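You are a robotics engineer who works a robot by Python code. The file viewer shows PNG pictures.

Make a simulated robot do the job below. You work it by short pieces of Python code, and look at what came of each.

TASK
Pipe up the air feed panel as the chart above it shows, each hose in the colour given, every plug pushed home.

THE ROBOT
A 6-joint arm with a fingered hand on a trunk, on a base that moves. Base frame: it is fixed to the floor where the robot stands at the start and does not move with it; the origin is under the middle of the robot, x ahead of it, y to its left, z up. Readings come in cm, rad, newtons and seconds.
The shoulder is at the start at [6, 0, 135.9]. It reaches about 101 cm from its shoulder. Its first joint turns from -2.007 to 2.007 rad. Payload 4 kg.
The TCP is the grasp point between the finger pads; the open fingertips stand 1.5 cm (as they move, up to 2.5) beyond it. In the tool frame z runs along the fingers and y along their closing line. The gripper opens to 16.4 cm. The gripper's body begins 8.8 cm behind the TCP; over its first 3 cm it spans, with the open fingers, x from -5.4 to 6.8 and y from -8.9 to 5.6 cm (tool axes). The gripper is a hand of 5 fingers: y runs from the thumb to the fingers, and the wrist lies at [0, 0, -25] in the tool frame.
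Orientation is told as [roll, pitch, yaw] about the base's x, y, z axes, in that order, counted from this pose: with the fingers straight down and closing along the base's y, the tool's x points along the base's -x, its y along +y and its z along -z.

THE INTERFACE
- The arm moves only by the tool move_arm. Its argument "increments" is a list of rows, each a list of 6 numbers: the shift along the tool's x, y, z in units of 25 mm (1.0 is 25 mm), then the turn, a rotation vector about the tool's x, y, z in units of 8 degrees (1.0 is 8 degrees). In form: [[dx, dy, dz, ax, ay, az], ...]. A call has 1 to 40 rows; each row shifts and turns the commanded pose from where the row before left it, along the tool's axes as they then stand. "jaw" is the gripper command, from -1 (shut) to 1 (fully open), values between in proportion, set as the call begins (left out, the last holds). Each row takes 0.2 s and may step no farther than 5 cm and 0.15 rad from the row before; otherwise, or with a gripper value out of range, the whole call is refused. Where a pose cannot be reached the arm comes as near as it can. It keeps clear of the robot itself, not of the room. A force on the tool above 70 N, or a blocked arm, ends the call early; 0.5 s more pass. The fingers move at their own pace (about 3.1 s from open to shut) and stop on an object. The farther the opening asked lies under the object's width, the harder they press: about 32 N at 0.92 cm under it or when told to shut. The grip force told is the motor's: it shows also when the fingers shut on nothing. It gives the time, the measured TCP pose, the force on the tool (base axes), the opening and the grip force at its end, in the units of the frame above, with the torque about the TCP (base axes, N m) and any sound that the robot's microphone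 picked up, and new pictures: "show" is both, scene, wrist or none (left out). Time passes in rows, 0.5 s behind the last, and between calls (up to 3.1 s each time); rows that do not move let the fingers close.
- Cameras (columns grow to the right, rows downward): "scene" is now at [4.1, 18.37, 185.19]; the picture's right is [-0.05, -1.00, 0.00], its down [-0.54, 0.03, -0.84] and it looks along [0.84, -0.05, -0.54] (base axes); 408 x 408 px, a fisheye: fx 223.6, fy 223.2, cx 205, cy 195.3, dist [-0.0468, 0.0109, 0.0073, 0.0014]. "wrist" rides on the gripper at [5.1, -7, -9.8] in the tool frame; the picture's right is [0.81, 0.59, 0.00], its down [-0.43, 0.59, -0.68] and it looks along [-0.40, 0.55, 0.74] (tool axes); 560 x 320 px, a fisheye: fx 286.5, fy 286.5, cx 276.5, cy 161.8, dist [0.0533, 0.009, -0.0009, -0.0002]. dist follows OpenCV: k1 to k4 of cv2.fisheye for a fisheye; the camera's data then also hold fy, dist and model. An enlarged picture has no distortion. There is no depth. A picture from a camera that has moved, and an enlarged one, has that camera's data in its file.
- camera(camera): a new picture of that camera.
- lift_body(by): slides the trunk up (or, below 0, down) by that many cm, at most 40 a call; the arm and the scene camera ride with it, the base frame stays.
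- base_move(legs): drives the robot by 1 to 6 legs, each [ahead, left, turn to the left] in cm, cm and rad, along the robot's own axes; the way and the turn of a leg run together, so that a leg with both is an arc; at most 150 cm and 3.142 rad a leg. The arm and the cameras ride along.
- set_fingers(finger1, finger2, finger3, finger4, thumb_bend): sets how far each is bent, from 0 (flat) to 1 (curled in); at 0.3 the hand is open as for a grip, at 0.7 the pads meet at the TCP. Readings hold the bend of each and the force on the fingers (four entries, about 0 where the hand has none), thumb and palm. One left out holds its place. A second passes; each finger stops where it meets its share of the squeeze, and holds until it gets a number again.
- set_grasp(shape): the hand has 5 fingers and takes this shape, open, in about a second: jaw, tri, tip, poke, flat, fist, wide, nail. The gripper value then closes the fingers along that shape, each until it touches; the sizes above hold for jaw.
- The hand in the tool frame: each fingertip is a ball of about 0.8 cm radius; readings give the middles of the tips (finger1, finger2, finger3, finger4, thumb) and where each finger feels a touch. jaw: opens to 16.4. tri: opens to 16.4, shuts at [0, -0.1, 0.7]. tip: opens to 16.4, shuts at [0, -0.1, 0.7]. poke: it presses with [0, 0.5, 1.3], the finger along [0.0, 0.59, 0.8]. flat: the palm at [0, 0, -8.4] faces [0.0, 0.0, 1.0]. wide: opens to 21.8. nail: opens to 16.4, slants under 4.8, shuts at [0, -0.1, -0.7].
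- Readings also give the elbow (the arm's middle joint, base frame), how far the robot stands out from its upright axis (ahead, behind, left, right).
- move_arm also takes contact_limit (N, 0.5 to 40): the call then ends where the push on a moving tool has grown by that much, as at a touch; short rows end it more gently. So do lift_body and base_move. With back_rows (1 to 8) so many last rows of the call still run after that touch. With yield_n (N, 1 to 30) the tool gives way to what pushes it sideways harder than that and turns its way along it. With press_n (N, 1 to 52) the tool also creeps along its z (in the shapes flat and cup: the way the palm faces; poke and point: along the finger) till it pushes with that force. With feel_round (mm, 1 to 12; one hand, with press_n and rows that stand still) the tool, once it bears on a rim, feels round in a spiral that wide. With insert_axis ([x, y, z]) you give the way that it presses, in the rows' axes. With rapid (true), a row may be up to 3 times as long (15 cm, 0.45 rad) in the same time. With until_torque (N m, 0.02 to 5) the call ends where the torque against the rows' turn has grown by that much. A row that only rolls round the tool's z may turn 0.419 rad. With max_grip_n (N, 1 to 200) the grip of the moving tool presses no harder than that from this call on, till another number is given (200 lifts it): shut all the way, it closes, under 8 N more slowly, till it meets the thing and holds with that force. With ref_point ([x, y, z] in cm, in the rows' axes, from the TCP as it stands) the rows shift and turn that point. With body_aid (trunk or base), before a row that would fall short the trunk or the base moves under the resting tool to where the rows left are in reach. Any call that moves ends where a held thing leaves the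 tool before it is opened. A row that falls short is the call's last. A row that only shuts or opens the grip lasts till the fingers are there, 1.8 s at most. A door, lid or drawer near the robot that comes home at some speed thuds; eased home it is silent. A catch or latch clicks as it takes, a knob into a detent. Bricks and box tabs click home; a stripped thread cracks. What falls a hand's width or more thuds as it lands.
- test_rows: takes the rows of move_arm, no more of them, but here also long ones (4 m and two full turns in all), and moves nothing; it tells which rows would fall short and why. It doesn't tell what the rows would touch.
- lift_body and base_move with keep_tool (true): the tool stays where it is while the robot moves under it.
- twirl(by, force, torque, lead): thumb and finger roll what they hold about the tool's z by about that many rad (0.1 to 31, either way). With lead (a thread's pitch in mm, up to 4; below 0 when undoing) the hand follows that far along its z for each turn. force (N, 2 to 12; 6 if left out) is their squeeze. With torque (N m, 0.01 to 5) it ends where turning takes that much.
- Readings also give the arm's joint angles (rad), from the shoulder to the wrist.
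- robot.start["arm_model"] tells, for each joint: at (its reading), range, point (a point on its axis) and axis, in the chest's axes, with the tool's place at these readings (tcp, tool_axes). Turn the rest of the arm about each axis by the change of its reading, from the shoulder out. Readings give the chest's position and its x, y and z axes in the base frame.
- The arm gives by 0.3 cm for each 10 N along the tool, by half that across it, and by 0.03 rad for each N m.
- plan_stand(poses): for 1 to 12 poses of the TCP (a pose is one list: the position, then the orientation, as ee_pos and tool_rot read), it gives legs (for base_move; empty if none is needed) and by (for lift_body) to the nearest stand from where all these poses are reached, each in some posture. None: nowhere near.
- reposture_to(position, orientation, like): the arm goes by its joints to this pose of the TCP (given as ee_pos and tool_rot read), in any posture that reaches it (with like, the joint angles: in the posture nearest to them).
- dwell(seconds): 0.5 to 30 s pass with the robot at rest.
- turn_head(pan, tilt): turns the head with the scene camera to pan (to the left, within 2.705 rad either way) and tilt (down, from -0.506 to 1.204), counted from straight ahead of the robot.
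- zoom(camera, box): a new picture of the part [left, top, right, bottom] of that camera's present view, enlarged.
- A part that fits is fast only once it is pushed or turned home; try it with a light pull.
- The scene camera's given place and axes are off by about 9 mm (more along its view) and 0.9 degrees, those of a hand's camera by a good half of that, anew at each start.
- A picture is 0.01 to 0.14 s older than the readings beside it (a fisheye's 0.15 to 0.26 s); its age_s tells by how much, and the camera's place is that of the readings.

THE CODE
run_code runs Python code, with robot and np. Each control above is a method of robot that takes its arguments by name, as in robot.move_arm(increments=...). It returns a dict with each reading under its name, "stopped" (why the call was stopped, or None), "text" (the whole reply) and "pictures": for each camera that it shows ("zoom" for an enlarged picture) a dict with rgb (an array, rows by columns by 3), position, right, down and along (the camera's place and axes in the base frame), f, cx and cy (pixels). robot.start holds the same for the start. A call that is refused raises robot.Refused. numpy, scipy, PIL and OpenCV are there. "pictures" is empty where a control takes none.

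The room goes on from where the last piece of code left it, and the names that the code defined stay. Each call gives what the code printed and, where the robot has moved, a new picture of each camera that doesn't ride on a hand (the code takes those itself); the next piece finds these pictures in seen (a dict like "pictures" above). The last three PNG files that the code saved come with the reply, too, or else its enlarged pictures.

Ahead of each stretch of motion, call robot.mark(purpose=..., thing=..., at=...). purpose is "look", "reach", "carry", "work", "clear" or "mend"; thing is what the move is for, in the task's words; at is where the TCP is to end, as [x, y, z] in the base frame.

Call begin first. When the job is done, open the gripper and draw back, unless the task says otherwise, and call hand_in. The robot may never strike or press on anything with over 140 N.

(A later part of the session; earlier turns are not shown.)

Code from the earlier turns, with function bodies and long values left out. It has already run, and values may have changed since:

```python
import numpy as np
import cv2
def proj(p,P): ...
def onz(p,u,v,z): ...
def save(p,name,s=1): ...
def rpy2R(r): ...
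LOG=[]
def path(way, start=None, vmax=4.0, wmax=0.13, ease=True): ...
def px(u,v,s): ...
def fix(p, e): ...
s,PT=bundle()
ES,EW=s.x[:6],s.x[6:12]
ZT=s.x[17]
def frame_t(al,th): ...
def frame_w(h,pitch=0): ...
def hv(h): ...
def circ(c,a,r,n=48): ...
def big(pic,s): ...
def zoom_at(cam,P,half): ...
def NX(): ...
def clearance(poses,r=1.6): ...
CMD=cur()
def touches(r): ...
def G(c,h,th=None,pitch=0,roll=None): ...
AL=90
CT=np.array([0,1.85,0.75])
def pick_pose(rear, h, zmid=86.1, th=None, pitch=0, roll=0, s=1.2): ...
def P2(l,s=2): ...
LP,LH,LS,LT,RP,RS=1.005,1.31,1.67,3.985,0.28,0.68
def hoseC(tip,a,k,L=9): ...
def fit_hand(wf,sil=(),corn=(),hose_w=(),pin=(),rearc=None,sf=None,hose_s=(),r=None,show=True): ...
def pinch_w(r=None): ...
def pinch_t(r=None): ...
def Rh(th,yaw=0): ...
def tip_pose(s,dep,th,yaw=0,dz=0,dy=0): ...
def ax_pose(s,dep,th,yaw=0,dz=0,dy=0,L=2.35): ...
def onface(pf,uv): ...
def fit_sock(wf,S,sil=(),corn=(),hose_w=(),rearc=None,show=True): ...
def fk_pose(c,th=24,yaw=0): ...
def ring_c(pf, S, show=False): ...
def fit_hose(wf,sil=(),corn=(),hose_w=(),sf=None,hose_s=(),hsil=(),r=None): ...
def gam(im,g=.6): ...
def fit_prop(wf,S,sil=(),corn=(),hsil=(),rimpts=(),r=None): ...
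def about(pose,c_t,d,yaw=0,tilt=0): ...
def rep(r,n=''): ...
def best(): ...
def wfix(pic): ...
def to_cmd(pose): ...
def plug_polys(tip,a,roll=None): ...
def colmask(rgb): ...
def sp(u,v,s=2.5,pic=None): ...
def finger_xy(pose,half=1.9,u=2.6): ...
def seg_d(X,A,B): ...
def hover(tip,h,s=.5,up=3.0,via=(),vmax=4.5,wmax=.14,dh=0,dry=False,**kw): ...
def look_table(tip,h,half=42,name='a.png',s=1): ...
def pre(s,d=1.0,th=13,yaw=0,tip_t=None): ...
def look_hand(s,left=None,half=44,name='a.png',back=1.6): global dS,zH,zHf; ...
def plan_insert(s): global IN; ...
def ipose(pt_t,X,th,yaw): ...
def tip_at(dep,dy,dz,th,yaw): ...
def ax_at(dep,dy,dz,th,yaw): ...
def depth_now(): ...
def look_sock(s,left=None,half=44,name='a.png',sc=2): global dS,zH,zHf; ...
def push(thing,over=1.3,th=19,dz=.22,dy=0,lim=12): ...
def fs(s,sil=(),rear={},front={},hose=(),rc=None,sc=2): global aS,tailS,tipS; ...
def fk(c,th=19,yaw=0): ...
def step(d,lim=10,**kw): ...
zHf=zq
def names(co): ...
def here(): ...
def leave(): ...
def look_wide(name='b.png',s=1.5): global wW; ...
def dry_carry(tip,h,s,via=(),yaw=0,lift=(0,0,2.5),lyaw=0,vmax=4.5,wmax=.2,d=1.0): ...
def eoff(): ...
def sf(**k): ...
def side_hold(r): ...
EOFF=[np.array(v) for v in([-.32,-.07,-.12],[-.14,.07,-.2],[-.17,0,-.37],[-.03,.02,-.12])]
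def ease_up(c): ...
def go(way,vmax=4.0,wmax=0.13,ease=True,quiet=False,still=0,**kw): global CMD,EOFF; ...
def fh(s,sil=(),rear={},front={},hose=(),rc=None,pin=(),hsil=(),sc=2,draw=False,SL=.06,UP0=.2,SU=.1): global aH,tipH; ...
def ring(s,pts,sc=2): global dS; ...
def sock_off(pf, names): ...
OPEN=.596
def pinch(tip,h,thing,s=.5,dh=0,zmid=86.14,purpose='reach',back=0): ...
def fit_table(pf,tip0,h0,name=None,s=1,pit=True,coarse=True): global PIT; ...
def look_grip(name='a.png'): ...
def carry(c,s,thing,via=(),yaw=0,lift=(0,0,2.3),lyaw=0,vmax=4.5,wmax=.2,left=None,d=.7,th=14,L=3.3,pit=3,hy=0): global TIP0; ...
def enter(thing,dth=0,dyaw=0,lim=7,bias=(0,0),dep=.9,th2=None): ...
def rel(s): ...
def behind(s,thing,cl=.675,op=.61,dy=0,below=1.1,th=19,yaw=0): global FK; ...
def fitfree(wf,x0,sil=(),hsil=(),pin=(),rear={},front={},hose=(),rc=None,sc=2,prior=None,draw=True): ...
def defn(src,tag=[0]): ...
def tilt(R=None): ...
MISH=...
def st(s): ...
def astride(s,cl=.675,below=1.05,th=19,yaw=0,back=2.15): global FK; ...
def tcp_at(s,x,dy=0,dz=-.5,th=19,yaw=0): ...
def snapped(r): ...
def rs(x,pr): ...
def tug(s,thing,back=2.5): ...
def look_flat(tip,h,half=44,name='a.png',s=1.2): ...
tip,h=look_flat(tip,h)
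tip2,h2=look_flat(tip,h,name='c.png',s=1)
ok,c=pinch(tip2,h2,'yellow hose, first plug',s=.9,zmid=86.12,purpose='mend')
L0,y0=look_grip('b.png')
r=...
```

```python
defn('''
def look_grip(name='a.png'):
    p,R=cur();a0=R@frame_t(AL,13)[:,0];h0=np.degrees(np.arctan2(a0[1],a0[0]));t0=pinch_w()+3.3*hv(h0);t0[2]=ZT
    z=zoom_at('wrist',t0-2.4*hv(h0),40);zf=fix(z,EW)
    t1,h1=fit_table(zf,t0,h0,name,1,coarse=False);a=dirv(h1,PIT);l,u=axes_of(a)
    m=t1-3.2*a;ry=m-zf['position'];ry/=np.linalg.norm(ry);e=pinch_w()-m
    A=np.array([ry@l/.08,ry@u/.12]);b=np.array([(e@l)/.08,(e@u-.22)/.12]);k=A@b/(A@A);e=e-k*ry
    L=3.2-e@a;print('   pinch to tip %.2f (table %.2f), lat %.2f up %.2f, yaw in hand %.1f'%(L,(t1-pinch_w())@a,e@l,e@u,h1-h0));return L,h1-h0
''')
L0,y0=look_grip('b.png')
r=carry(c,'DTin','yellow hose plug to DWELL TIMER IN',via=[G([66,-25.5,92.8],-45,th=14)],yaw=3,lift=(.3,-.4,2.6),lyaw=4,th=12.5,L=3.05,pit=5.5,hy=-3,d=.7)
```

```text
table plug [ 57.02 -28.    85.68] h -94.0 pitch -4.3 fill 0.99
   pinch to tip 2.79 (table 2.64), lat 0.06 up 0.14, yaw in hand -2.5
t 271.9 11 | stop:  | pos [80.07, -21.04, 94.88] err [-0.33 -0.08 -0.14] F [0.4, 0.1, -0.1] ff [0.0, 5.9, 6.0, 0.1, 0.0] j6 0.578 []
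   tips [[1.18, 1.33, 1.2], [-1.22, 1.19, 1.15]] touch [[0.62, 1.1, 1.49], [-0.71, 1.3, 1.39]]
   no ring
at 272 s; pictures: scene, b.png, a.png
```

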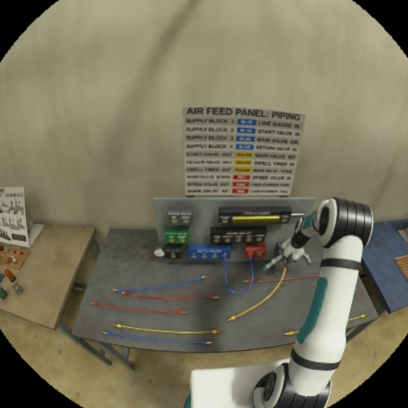

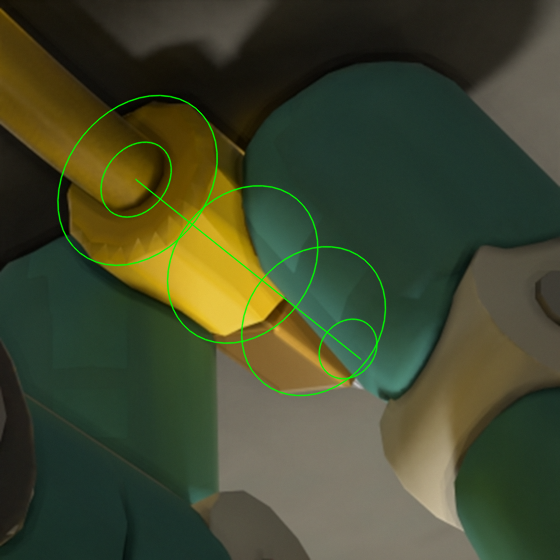

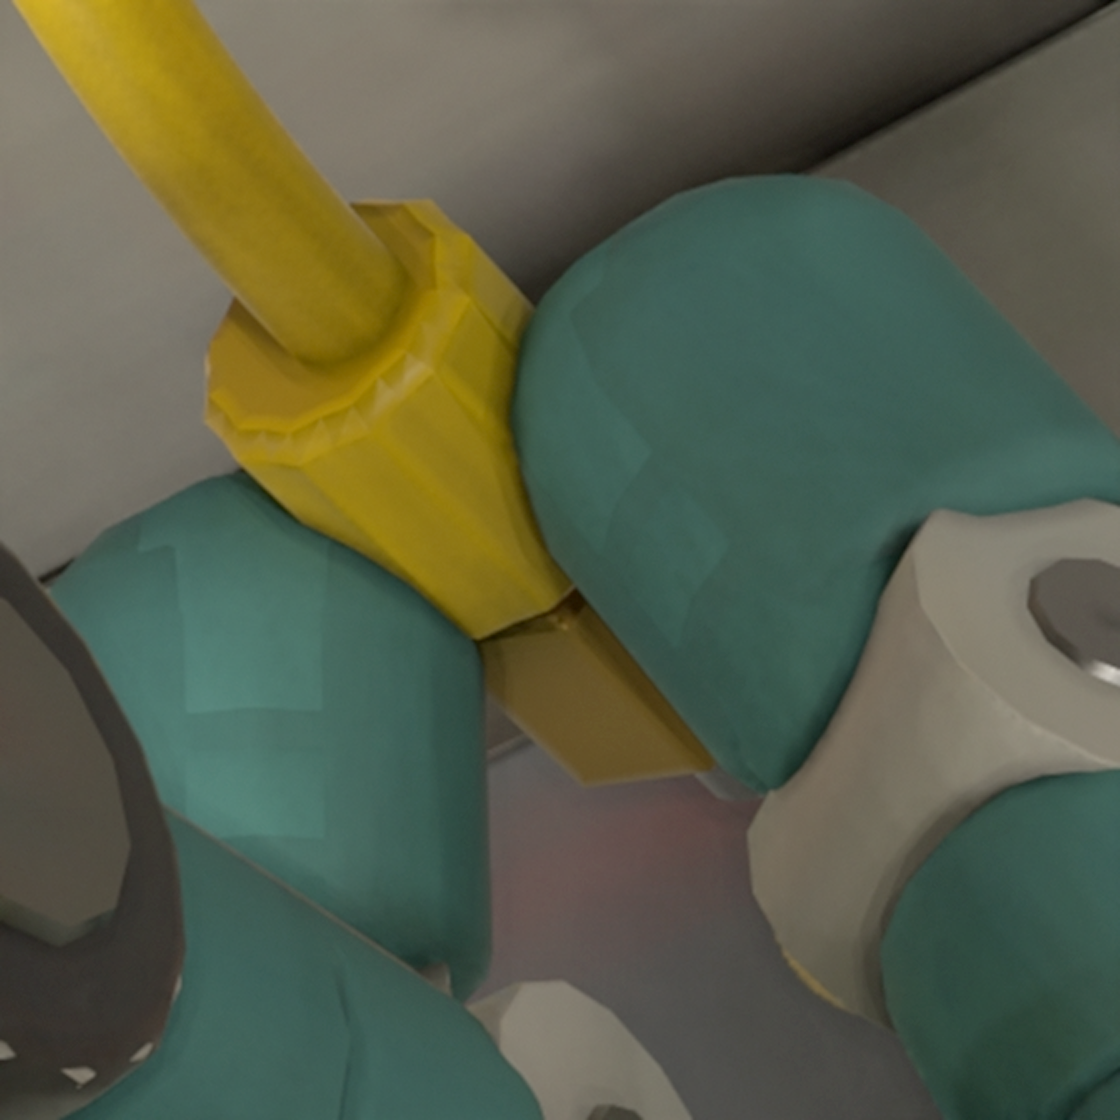

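```python
b=fh('DTin',sil=[(205,365),(206,422),(234,297),(358,203),(430,200),(470,237),(533,308),(300,522)],rear={0:(563,627)},front={1:(583,783),0:(712,768)},hsil=[(500,703),(545,747)],hose=[(105,0),(215,150),(320,285)],rc=(343,300),draw=True)
w=robot.camera(camera='wrist')['pictures']['wrist'];wf_=fix(w,EW);im=gam(big(w,2),.7)
for s_ in('DTin','DTout','RVout'):
    uv=(proj(wf_,circ(PT[s_],NX(),.94))+.5)*2-.5
    for q in uv[::3]: cv2.circle(im,(int(q[0]),int(q[1])),1,(0,255,0),-1)
save(im,'a.png')
X=np.array([onface(zHf,q)-PT['DTin'] for q in P2([(785,961),(808,985),(835,1006)])]);print(X,np.hypot(X[:,1],X[:,2]))
```

```text
tip-socket [-0.91 -0.15  0.03] head 0.9 pitch 2.0 roll 1.41 sd [0.06 0.04 0.05 0.55 0.91] rms 1.00 max 3.0 pinch 3.01 lat 0.02 up 0.34 (0.39)
[[-0.015 -0.602  0.515]
 [-0.013 -0.513  0.706]
 [-0.01  -0.401  0.888]] [0.792 0.873 0.974]
at 272 s; pictures: b.png, a.png
```

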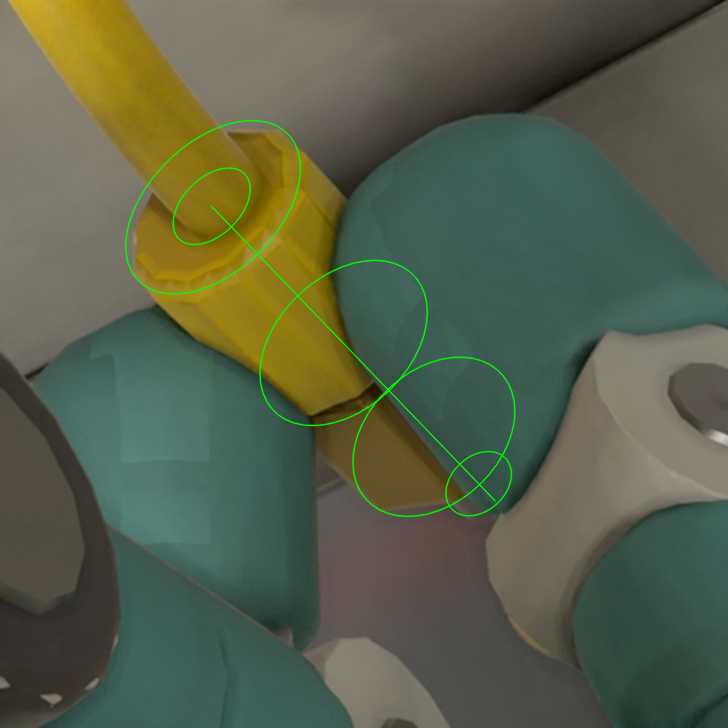

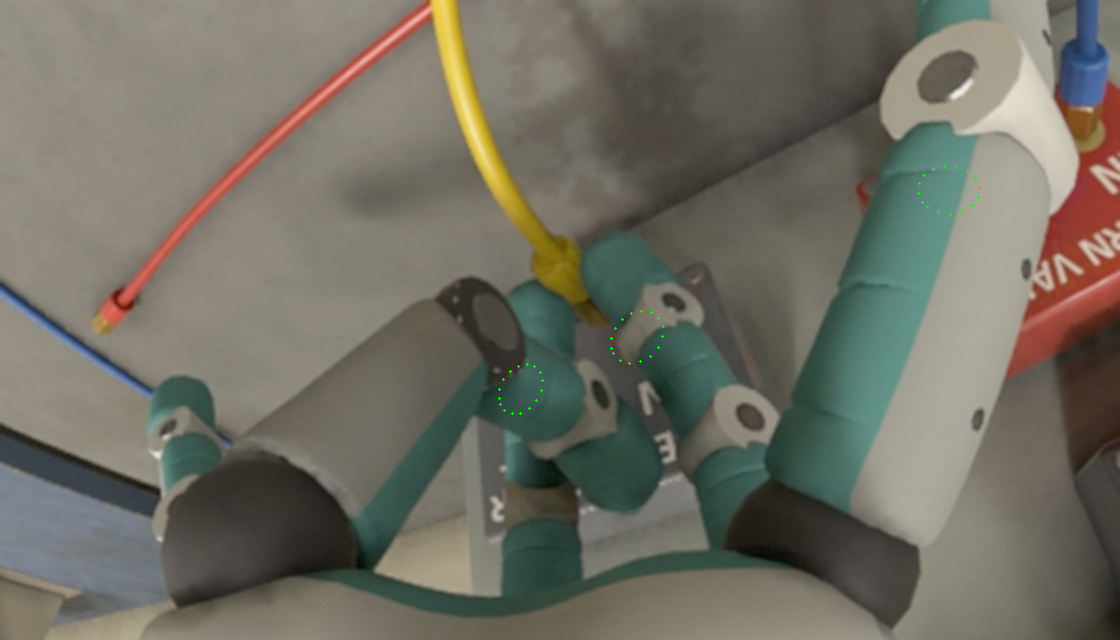

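```python
dS=np.array([0,.1,.05]);plan_insert('DTin');print({k:np.round(v,2) for k,v in IN.items() if k in('L','yaw','th','hd','E')})
IN['E']=IN['E']*.7
r=go([tip_at(-.45,.08,.08,IN['th'],IN['yaw']-1)],vmax=.5,ease=False,still=1);st('DTin')
TIP0=IN['tip_t'].copy();look_hand('DTin')
```

```text
{'E': array([-0.33, -0.08, -0.14]), 'L': np.float64(3.01), 'yaw': np.float64(3.27), 'th': np.float64(12.15), 'hd': np.float64(0.93)}
t 272.7 3 | stop:  | pos [80.54, -20.57, 95.0] err [-0.23 -0.01 -0.08] F [-0.3, 0.2, -0.1] ff [0.0, 5.8, 5.8, 0.1, 0.1] j6 0.565 []
   tips [[1.18, 1.33, 1.2], [-1.23, 1.03, 1.18]] touch [[0.63, 1.12, 1.35], [-0.72, 1.07, 1.49]] bend [0.63, 0.63] rel [-3.52  0.23  0.32] tcp -4.94 th 12.8
   ring off [0.169 0.141] pts 33 / 33
at 273 s; pictures: scene, a.png
```

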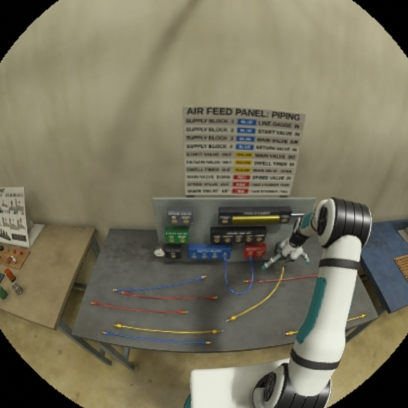

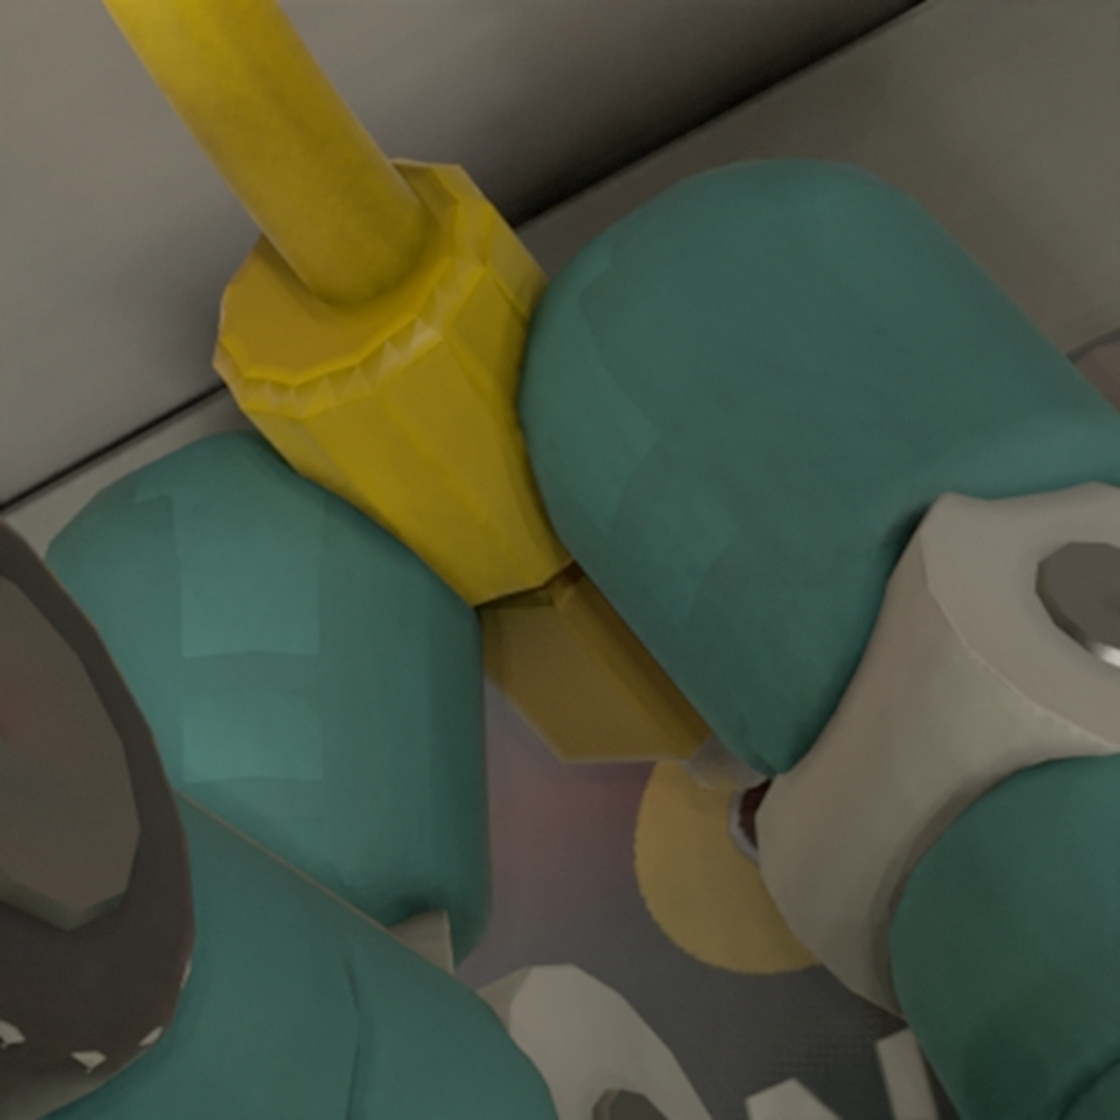

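```python
b=fh('DTin',sil=[(214,366),(222,295),(262,236),(395,160),(460,165),(500,215),(549,278),(247,415),(297,472)],rear={0:(553,606)},front={1:(565,761),0:(688,758)},hsil=[(490,682),(530,725)],pin=[(690,772),(712,789),(745,787)],hose=[(193,0),(270,115),(350,225)],rc=(365,250))
defn('''
RAY=np.array([1,-.375,-.62])
def enter(thing,dth=0,dyaw=0,lim=8,bias=(0,0),dep=1.1,th2=17.5,back=.9,sx=.15):
    global CMD
    s=IN['s'];g=-RAY[1:];eps=sx**2*(g@dS[1:])/(sx**2*(g@g)+.01);IN['S']=PT[s]+dS+eps*RAY
    th=IN['th']+dth;yw=IN['yaw']+dyaw;by,bz=bias;pit=np.arcsin(aH[2])+np.radians(dth);hd=np.radians(IN['hd']+dyaw)
    by+=.28*hd;bz+=.28*pit;d0=depth_now()
    way=([tip_at(-.14,.07+by,.115+bz,th,yw)] if d0<-.2 else [])+[tip_at(.24,-.05+by,-.08+bz,th,yw),ax_at(.7,0,0,th,yw)]
    pt=pinch_t()+[0,-.25,0]
    way.append(about(ax_at(dep,0,.03,th,yw),pt,[0,0,0],np.clip(yw,-1.5,1.5)-yw,-max(th2-th,0)))
    robot.mark(purpose='work',thing=thing,at=[float(x) for x in way[-1][0]])
    ps=path(way,CMD,.3,.06,False);pe=ps[-1];ps+=[pe]
    if back: ps+=[(pe[0]-back*k/2*NX(),pe[1]) for k in(1,2)]
    rows=rows_from(ps,CMD)+[[0.]*6]*2;F0_=ST['wrist_force'][0]
    r=upd(robot.move_arm(increments=rows,contact_limit=lim),True)
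    if r['stopped']: CMD=cur();EOFF.clear()
    else: CMD=ps[-1]
    rep(r,len(rows));print('   eps %.2f'%eps,'Fx before',F0_,'mean',r.get('mean force'));st(s);return r
''')
plan_insert('DTin');print({k:np.round(v,2) for k,v in IN.items() if k in('L','yaw','th','hd','E')})
```

```text
tip-socket [-0.49 -0.02  0.01] head -3.3 pitch 3.6 roll 1.51 sd [0.06 0.04 0.05 0.45 0.74] rms 1.45 max 5.5 pinch 3.02 lat -0.07 up 0.40 (0.35)
{'E': array([-0.23, -0.01, -0.08]), 'L': np.float64(3.02), 'yaw': np.float64(2.06), 'th': np.float64(12.83), 'hd': np.float64(-3.32)}
at 273 s; pictures: none, as the robot has not moved
```

```python
r=enter('yellow hose plug into DWELL TIMER IN',dth=-1.5,dyaw=2.5,th2=18.5,dep=1.1,back=.95)
look_sock('DTin',None)
```

```text
t 274.3 13 | stop: stopped in row 6: the held thing left the tool; the commanded pose is  | pos [81.55, -21.02, 94.83] err [0. 0. 0.] F [-0.2, 0.9, -0.4] ff [0.0, 0.0, 0.0, 0.1, 0.1] j6 0.618 ['heard: thud']
   eps 0.16 Fx before -0.3 mean None
   tips [[0.49, 1.12, 0.97], [-0.69, 0.86, 1.08]] touch [0, 0] bend [0.66, 0.66] rel [-2.75 -0.32  0.15] tcp -3.92 th 11.4
   ring off [0.036 0.091] pts 13 / 15
at 274 s; pictures: scene, a.png
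```

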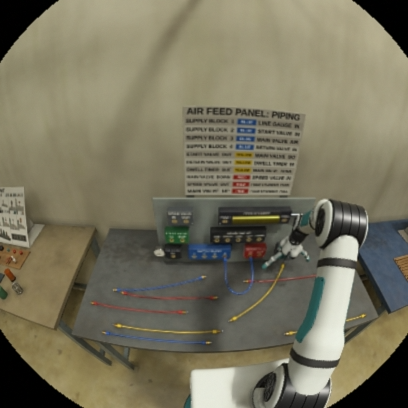

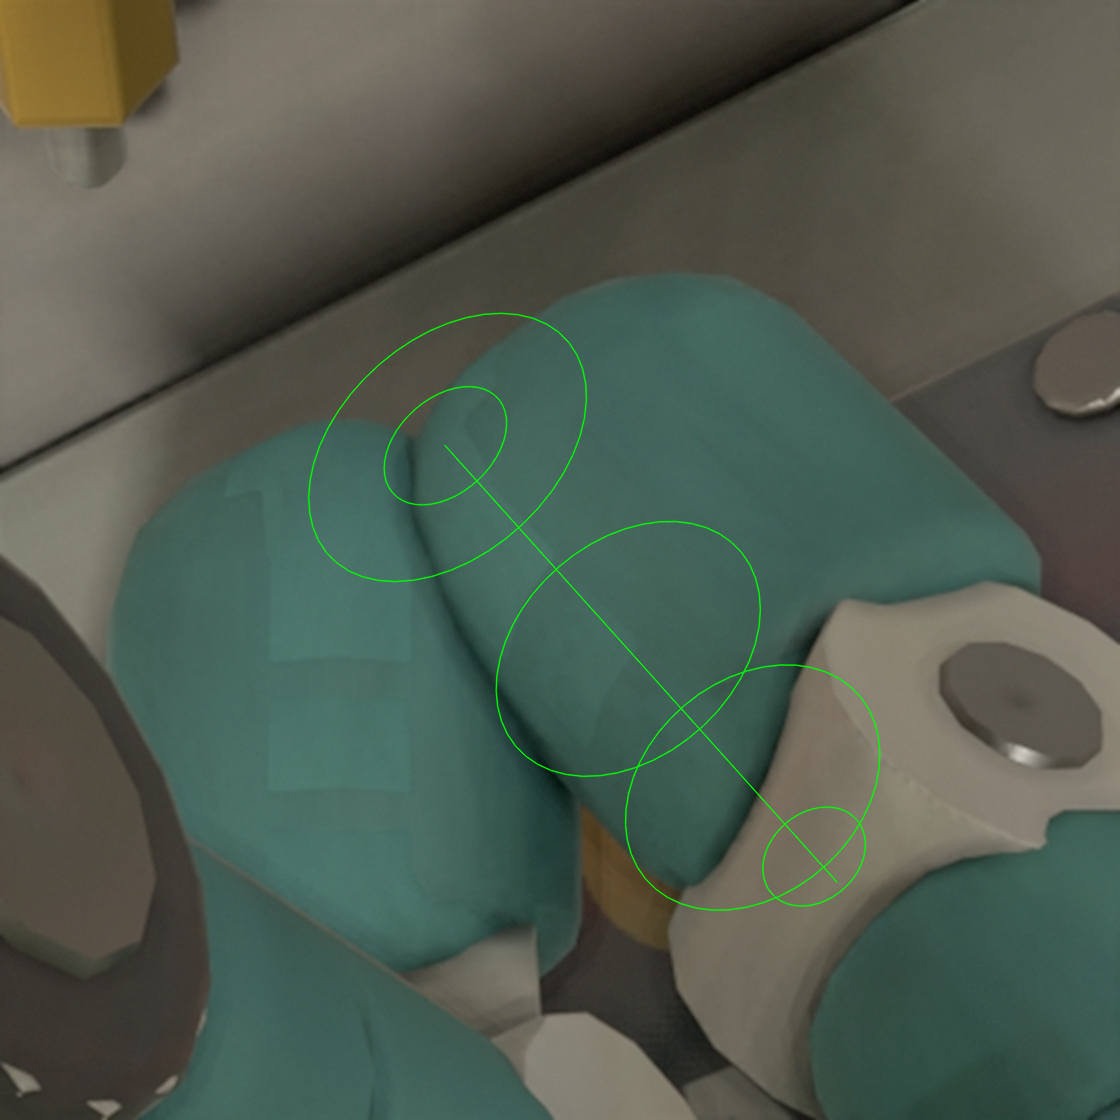

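```python
MISH.append('Y2 first plug fell 8 cm at DTin; 3 regrips; fingertips pressed table up to 17 N')
z=zoom_at('scene',np.array([72,-12,87.]),50);save(z,'b.png',2.5);zsf=fix(z,ES)
P0=onz(zHf,*px(90,100,2),ZT);print(P0)
z=zoom_at('wrist',P0-np.array([1.2,-.4,0]),36);tip,h=fit_table(wfix(z),P0+[1,-.4,0],-25,'a.png',1.2)
```

```text
[ 85.95  -24.543  85.754]
   table plug [ 86.47 -24.9   85.7 ] h -29.7 pitch -3.0 fill 1.00
at 274 s; pictures: b.png, a.png
```

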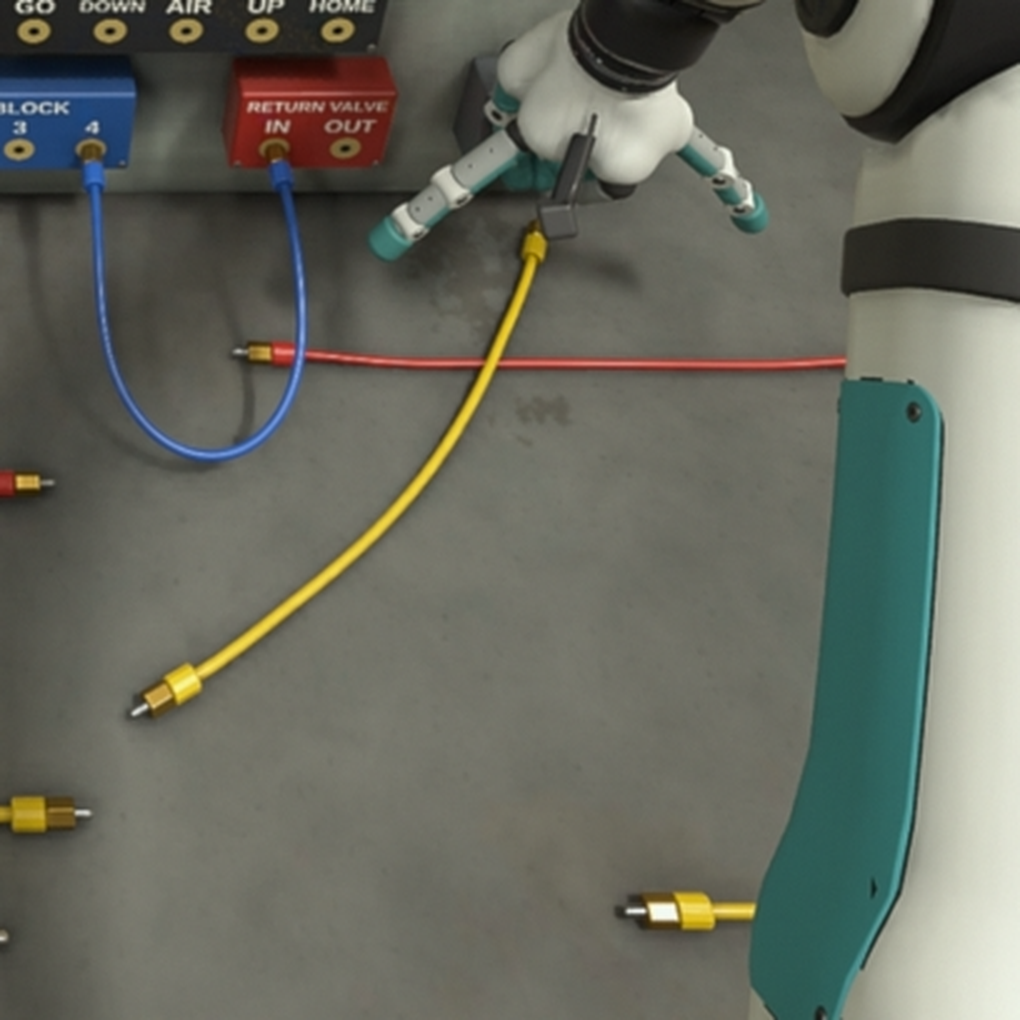

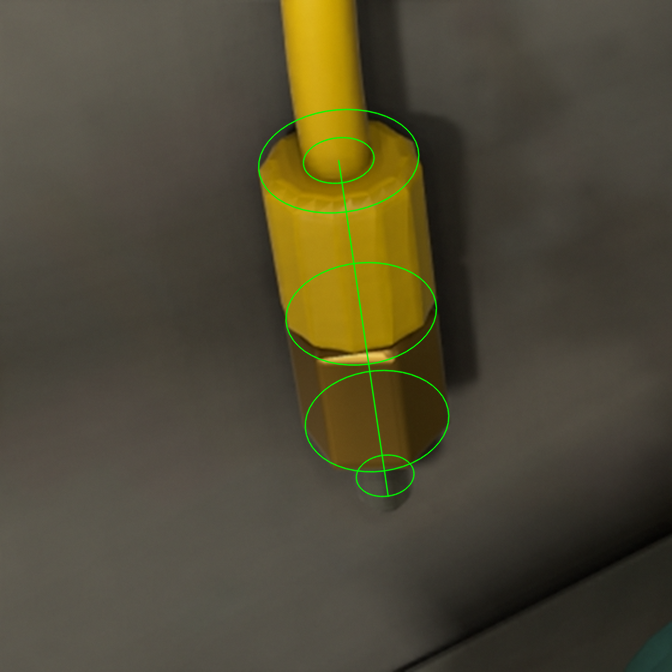

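```python
defn('''
def hand_spheres(r=None):
    S=[]
    def fg(az,nm,r):
        if r>9: pts=[(4.55,-9.2),(8.0,-5.6),(10.2,-3.0),(11.75,-1.05)]
        else: pts=[(4.55,-9.2),(4.4+.8*(r-1.5),-3.4),(r+1.68,-.9),(r,.75)]
        c=radial(az,pts);return [(*s_,nm) for s_ in sph_chain(c[:2],.97,8)+sph_chain(c[1:3],.9)+sph_chain(c[2:],.8)]
    pr,sd=r if isinstance(r,tuple) else (3.05,11.75)
    S+=fg(54,'f2',pr)+fg(126,'f3',pr)+fg(-18,'f1',sd)+fg(198,'f4',sd)
    S+=[(*s_,'th') for s_ in sph_chain(radial(270,[(4.55,-9.2),(2.76,-4.7),(-.4,-3.7),(-2.8,-4.1)]),1.05)]
    for az in range(0,360,15):
        S+=[(radial(az,[(5.2,z)])[0],.4,'body') for z in(-9.0,-11,-13)]
    for az in range(0,360,30): S+=[(radial(az,[(3.5,z)])[0],1.2,'wrist') for z in(-15,-18,-22,-26)]
    S.append((np.array([5.1,-6.9,-11.])-1.0*np.array([-.4,.55,.74]),1.7,'cam'))
    return np.array([s_[0] for s_ in S]),np.array([s_[1] for s_ in S]),[s_[2] for s_ in S]
''')
for r_ in LOG[-40:]:
    if r_['clock'] in(216.6,224.5,239.4,274.3,214.3,232.9,236.9):
        T=np.array(r_['fingertips']);print(r_['clock'],r_['wrist_force'],clearance([(np.array(r_['ee_pos']),rpy2R(r_['tool_rot']))],(max(np.hypot(*T[2,:2]),1.0) if r_['clock']!=274.3 else 1.75,11.7))['blocks'])
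for TH in(17,20):
    for dh in(0,10,20,28):
        pose=about(pick_pose(tip-LT*hv(h),h,zmid=86.13,s=.85),CT,[0,0,0],dh);print(TH,dh,clearance([pose],(2.9,11.7)))
```

```text
232.9 [-5.4, -0.4, 0.1] (0.52, 'f3', 0)
236.9 [-5.5, 0.0, 0.1] (-0.14, 'f3', 0)
239.4 [-4.5, 0.4, -1.3] (-0.01, 'f3', 0)
274.3 [-0.2, 0.9, -0.4] (-0.23, 'f3', 0)
17 0 {'table': (0.29, 'f1', 0), 'panel': (1.42, 'f2', 0), 'blocks': (-1.28, 'f2', 0), 'barrel': (5.96, 'wrist', 0)}
17 10 {'table': (0.29, 'f1', 0), 'panel': (1.86, 'f2', 0), 'blocks': (-0.83, 'f2', 0), 'barrel': (7.08, 'wrist', 0)}
17 20 {'table': (0.29, 'f1', 0), 'panel': (2.35, 'f2', 0), 'blocks': (-0.62, 'f2', 0), 'barrel': (8.08, 'wrist', 0)}
17 28 {'table': (0.29, 'f1', 0), 'panel': (2.79, 'f2', 0), 'blocks': (-0.23, 'f2', 0), 'barrel': (8.83, 'wrist', 0)}
20 0 {'table': (-0.01, 'f1', 0), 'panel': (1.64, 'f2', 0), 'blocks': (-0.99, 'f2', 0), 'barrel': (6.91, 'wrist', 0)}
20 10 {'table': (-0.01, 'f1', 0), 'panel': (2.09, 'f2', 0), 'blocks': (-0.79, 'f2', 0), 'barrel': (8.07, 'wrist', 0)}
20 20 {'table': (-0.01, 'f1', 0), 'panel': (2.6, 'f2', 0), 'blocks': (-0.38, 'f2', 0), 'barrel': (9.16, 'wrist', 0)}
20 28 {'table': (-0.01, 'f1', 0), 'panel': (2.97, 'f2', 0), 'blocks': (0.05, 'f2', 0), 'barrel': (9.97, 'wrist', 0)}
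at 274 s; pictures: none, as the robot has not moved
```

```python
TH=20
tail=tip-LT*hv(h);print(tail,[np.round(sp(*q),1) for q in((533,262),(522,292),(505,335),(497,362))],sp(560,363),sp(640,364))
lf=np.array([-hv(h)[1],hv(h)[0],0]);PC=pinch_t();print(PC)
def CP(X,h_,th=15):
    R=frame_w(h_)@frame_t(AL,th).T;return np.array(X)-R@np.array([0,.75,.8]),R
A=tail-3.0*hv(h)+2.2*lf;A[2]=85.98
B=A+np.array([-2.3,-5.6,0])
way=[CP(A+[-.5,0,3.5],-22),CP(A,-30),CP(B,-30),CP(B+[0,.5,2.6],-30,18)]
ps=path([to_cmd(w) for w in way],CMD,2.2,.12);print(len(ps),A,B,clearance(ps[1:],(1.2,11.7)))
```

```text
[ 83.012 -22.923  85.701] [array([ 82.6, -23. ,  85.8]), array([ 80.4, -21.4,  85.8]), array([ 77.3, -19.2,  85.8]), array([ 75.5, -18.1,  85.8])] [ 75.294 -21.965  85.754] [ 75.058 -26.91   85.754]
[-0.1    0.99   1.025]
11 [ 81.496 -19.525  85.98 ] [ 79.196 -25.125  85.98 ] {'table': (0.13, 'f2', 5), 'panel': (4.11, 'f2', 4), 'blocks': (0.87, 'f2', 4), 'barrel': (5.17, 'wrist', 0)}
at 274 s; pictures: none, as the robot has not moved
```

```python
B=A+np.array([-3.0,-5.0,0])
way=[CP(A+[-.5,0,3.5],-22),CP(A,-30),CP(A*.5+B*.5,-30),CP(B,-32),CP(B+[.6,.2,2.6],-34,19)]
robot.mark(purpose='mend',thing='yellow hose, out from under the dwell timer',at=[float(x) for x in way[-1][0]])
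EOFF[:]=[np.array([-.05,0,0.05])]
r=go([to_cmd(w) for w in way],vmax=2.2,wmax=.12)
r=sf(finger2=OPEN,finger3=OPEN)
tip,h=look_table(np.array([83.6,-29.8,ZT]),-33,half=56,s=1.2)
z=zoom_at('scene',np.array([72,-18,87.]),50);save(z,'b.png',1.8);zsf=fix(z,ES)
```

```text
t 277.0 11 | stop:  | pos [78.31, -23.63, 88.93] err [-0.03  0.15 -0.11] F [-0.3, -0.1, -0.6] ff [0.1, 0.1, 0.1, 0.1, 0.0] j6 0.276 []
t 278.3 fingers | stop:  | pos [78.3, -23.63, 88.93] err [-0.04  0.15 -0.11] F [-0.2, 0.4, -0.8] ff [0.1, 0.0, 0.0, 0.0, 0.0] j6 0.278 []
   table plug [ 81.09 -31.61  85.75] h -61.0 pitch -0.3 fill 0.62
at 278 s; pictures: scene, a.png, b.png
```

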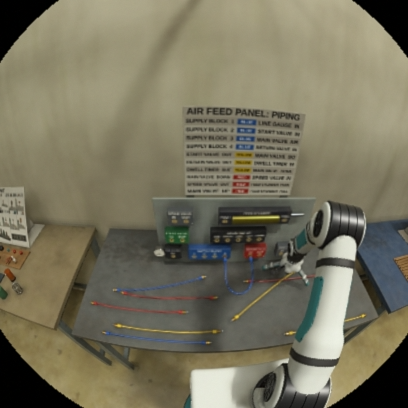

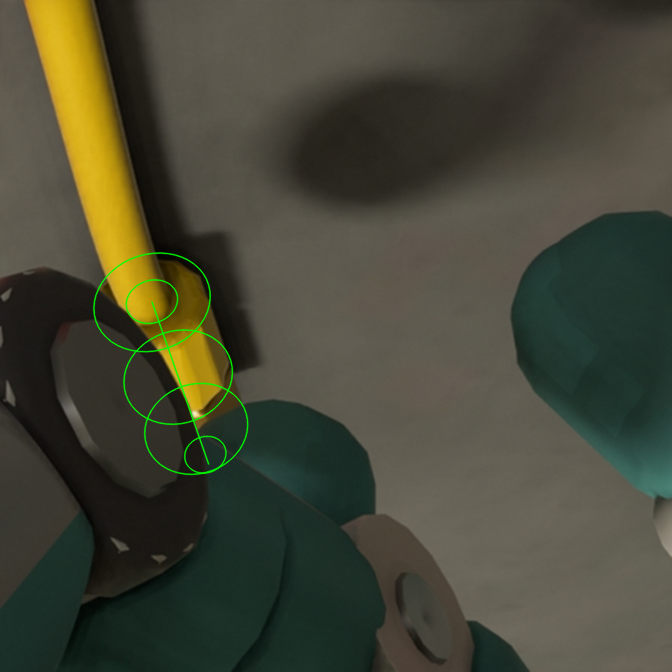

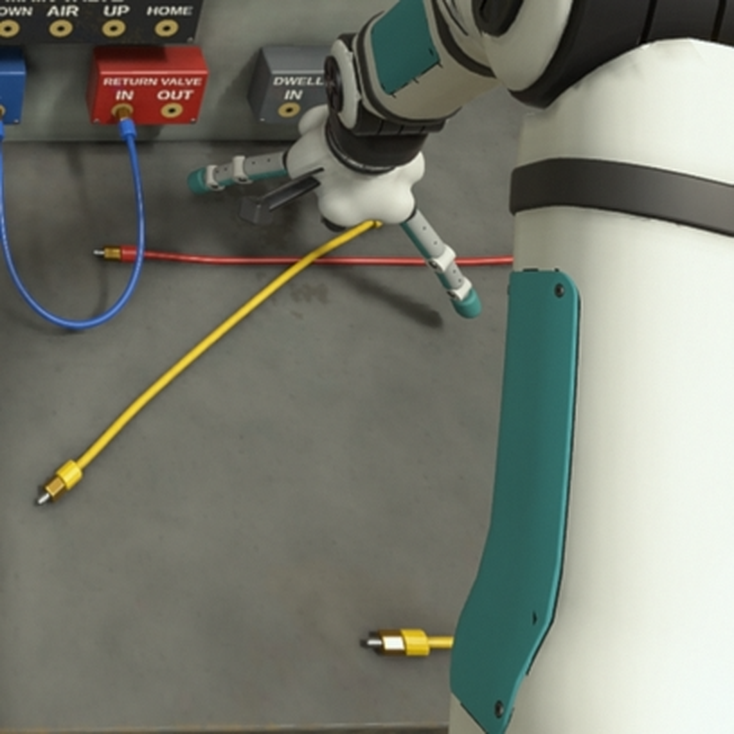

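```python
tip=np.array([81.3,-31.5,ZT]);h=-62
robot.mark(purpose='reach',thing='yellow hose, first plug',at=[float(x) for x in pick_pose(tip-LT*hv(h),h,s=.85)[0]])
r=hover(tip,h,s=.85,up=2.0,still=1,vmax=2.5)
tip,h=look_table(tip,h,half=44,s=1.2)
tipf,hf=look_flat(np.r_[tip[:2],ZT],h,name='b.png',s=1)
```

```text
5 rows {'table': (1.92, 'f1', 4), 'panel': (1.11, 'f1', 4), 'blocks': (0.3, 'f1', 4), 'barrel': (6.37, 'wrist', 4)}
t 280.0 6 | stop:  | pos [78.93, -27.03, 88.23] err [-0.    0.04  0.1 ] F [-2.3, 0.2, -1.0] ff [2.9, 0.0, 0.0, 0.1, 0.1] j6 0.436 []
   table plug [ 80.9  -31.13  85.68] h -61.8 pitch -4.4 fill 0.97
   table plug [ 80.99 -31.24  85.75] h -59.5 pitch 0.0 fill 0.96
at 280 s; pictures: scene, a.png, b.png
```

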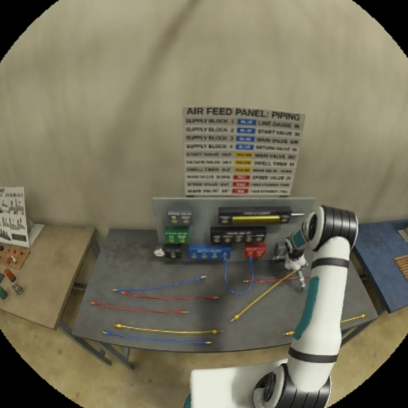

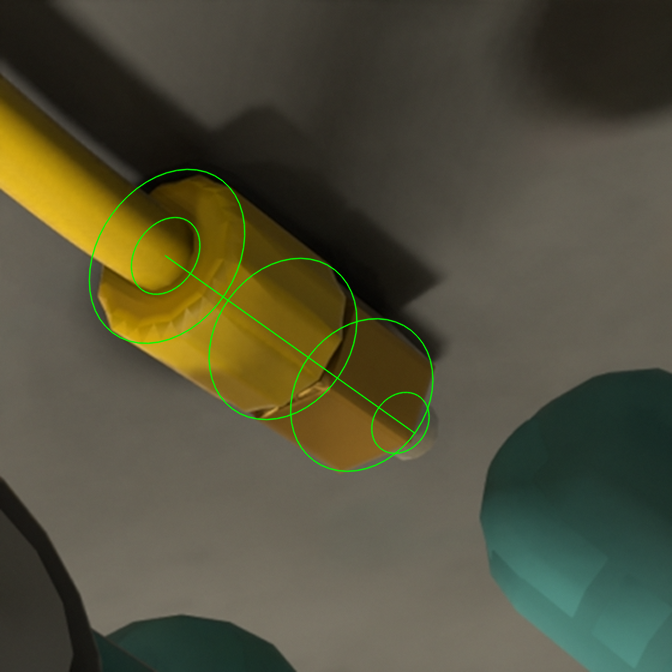

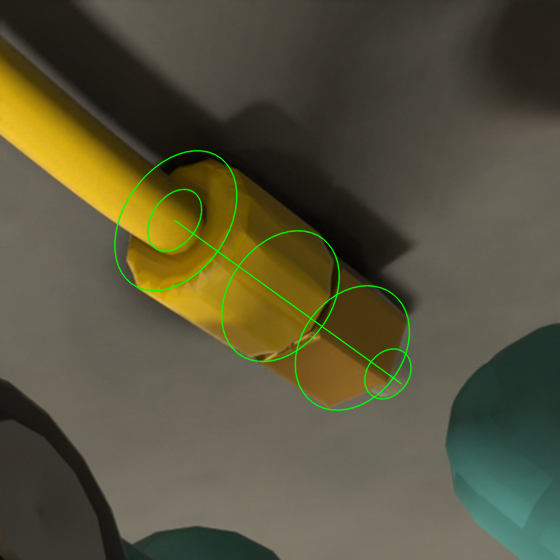

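```python
defn('''
def pinch(tip,h,thing,s=.85,dh=0,zmid=86.13,purpose='reach',back=0,flat=True):
    pose=about(pick_pose(tip-LT*hv(h),h,zmid=zmid,s=s),CT,[0,0,0],dh)
    robot.mark(purpose=purpose,thing=thing,at=[float(x) for x in pose[0]])
    c=to_cmd(pose);way=[c] if np.linalg.norm((c[0]-CMD[0])[:2])<.9 else [(c[0]+[0,0,1.4]-back*hv(h),c[1]),c]
    r=go(way,vmax=1.5,ease=True)
    zb=.6*cur()[0][2]+.4*(CMD[0]+eoff())[2];dz=pose[0][2]-zb
    zf=fix(zoom_at('wrist',tip-2.3*hv(h),44),EW);zf['position']=zf['position']+[0,0,zb-cur()[0][2]]
    t1,h1=fit_table(zf,tip,h,'c.png',1,pit=not flat,coarse=False);p,R=cur()
    e=t1-(LT-s)*hv(h1)-(p+R@CT);e[2]=0;al=e@hv(h1);la=e@hv(h1+90);print('   off along %.2f lat %.2f dz %.2f'%(al,la,dz))
    if al>.12 or al<-.2 or abs(la)>.22 or dz>.2 or dz<-.13:
        c=(c[0]+.85*e+[0,0,dz*.8],c[1]);r=go([c],vmax=1,ease=False)
    r=sf(finger2=SQ,finger3=SQ);ok=side_hold(r);print('   tips',r['fingertips'][1:3],'touch',(touches(r) or [0]*3)[1:3],'drop',toff())
    if not ok and r['wrist_force'][2]>3: ok,c=ease_up(c);print('   drop',toff())
    return ok and toff()<.22,c
def carry(c,s,thing,via=(),yaw=0,lift=(0,0,2.5),lyaw=0,vmax=6.5,wmax=.3,left=None,d=.55,th=15.5,L=3.1,pit=4.5,hy=0,off=(0,.08,.05),dry=False):
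    global TIP0
    ar=np.radians(TH-pit);TIP0=np.array([0,1.13,1.47])+L*np.array([np.sin(np.radians(hy)),np.cos(ar),np.sin(ar)])
    pe=pre(s,d,th,yaw);pe=(pe[0]+off+[.1,0,0],pe[1])
    way=[about(c,CT,lift,lyaw)]+list(via)+[pe]
    if dry:
        ps=path(way,c,vmax,wmax);T_=np.array([p+R@TIP0 for p,R in ps]);print(len(ps),'rows',clearance(ps,(1.75,11.7)),'pin x',np.round((T_-PT[s])@NX(),1)[-4:])
        print(robot.test_rows(increments=rows_from([c]+ps,CMD))['text'].split('fingertips')[0]);return
    robot.mark(purpose='carry',thing=thing,at=[float(x) for x in pe[0]])
    r=go(way,vmax=vmax,wmax=wmax,rapid=True,still=1);print('   tips',r['fingertips'][1:3],'touch',(touches(r) or [0]*3)[1:3],'drop',toff())
    look_hand(s,left);return r
''')
tip,h=tipf,hf
KW=dict(via=[G([79.8,-24.5,92.5],-22,th=17)],yaw=1,lift=(-.9,.3,2.2),lyaw=9,hy=-3,off=(0,.15,.1))
carry(about(pick_pose(tip-LT*hv(h),h,zmid=86.13,s=.85),CT,[0,0,0],2),'DTin','',dry=True,**KW)
ok,c=pinch(tip,h,'yellow hose, first plug',dh=2);print(ok)
L0,y0=look_grip('b.png')
```

```text
5 rows {'table': (1.8, 'f1', 0), 'panel': (4.73, 'f1', 0), 'blocks': (1.34, 'f3', 4), 'barrel': (6.06, 'wrist', 4)} pin x [-4.3 -3.2 -1.5 -0.5]
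every row is in reach

t 281.1 3 | stop:  | pos [78.45, -26.86, 86.3] err [0.08 0.09 0.04] F [-0.3, -0.3, 0.7] ff [0.0, 0.0, 0.0, 0.1, 0.0] j6 0.377 []
   table plug [ 81.02 -31.39  85.75] h -59.3 pitch 0.0 fill 0.96
   off along 0.08 lat -0.16 dz -0.07
t 282.4 fingers | stop:  | pos [78.6, -27.0, 86.65] err [ 0.23 -0.05  0.39] F [-0.4, -1.7, 8.6] ff [0.1, 7.6, 9.2, 0.0, 0.0] j6 0.377 []
   tips [[1.14, 1.26, 1.26], [-1.19, 1.41, 1.16]] touch [[0.64, 1.15, 1.3], [-0.75, 1.28, 1.37]] drop 0.16
True
   table plug [ 81.01 -31.29  85.75] h -60.0 pitch -0.3 fill 0.99
   pinch to tip 3.16 (table 3.26), lat 0.06 up 0.14, yaw in hand -2.4
at 282 s; pictures: scene, c.png, b.png
```

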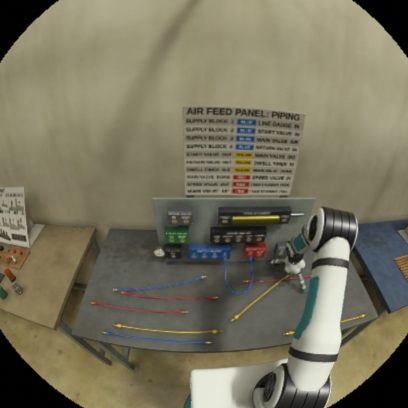

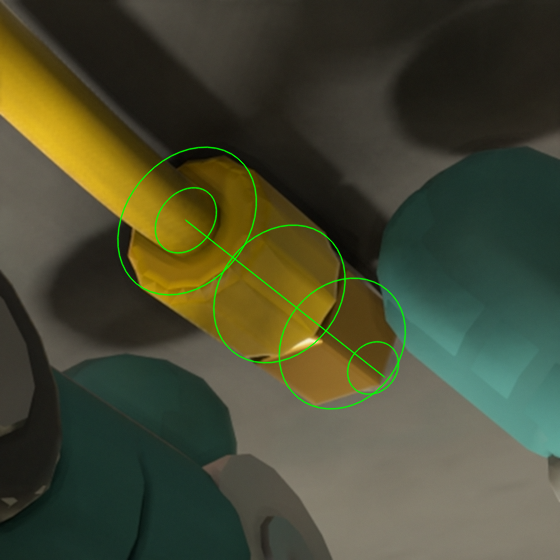

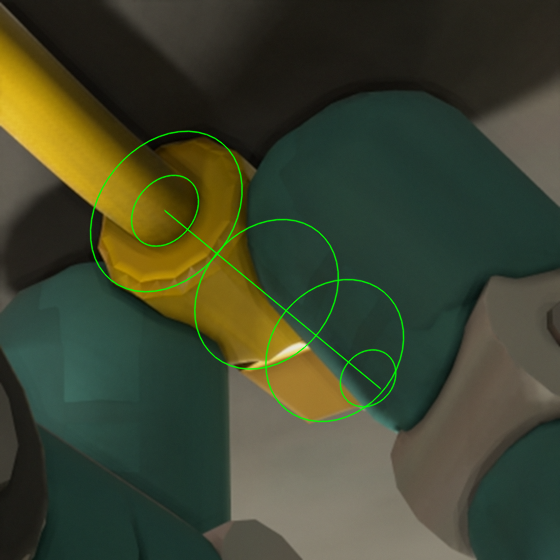

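```python
r=carry(c,'DTin','yellow hose plug to DWELL TIMER IN',L=3.3,wmax=.25,**KW)
```

```text
t 284.1 7 | stop:  | pos [80.25, -20.47, 94.89] err [ 0.    0.06 -0.06] F [-0.3, -0.6, -0.9] ff [0.1, 5.1, 5.1, 0.0, 0.1] j6 0.49 []
   tips [[1.06, 1.2, 1.16], [-0.75, 1.14, 1.0]] touch [[0.76, 1.55, 2.15], [-0.56, 1.4, 2.03]] drop 0.89
   ring off [-0.072 -0.122] pts 23 / 24
at 284 s; pictures: scene, a.png
```

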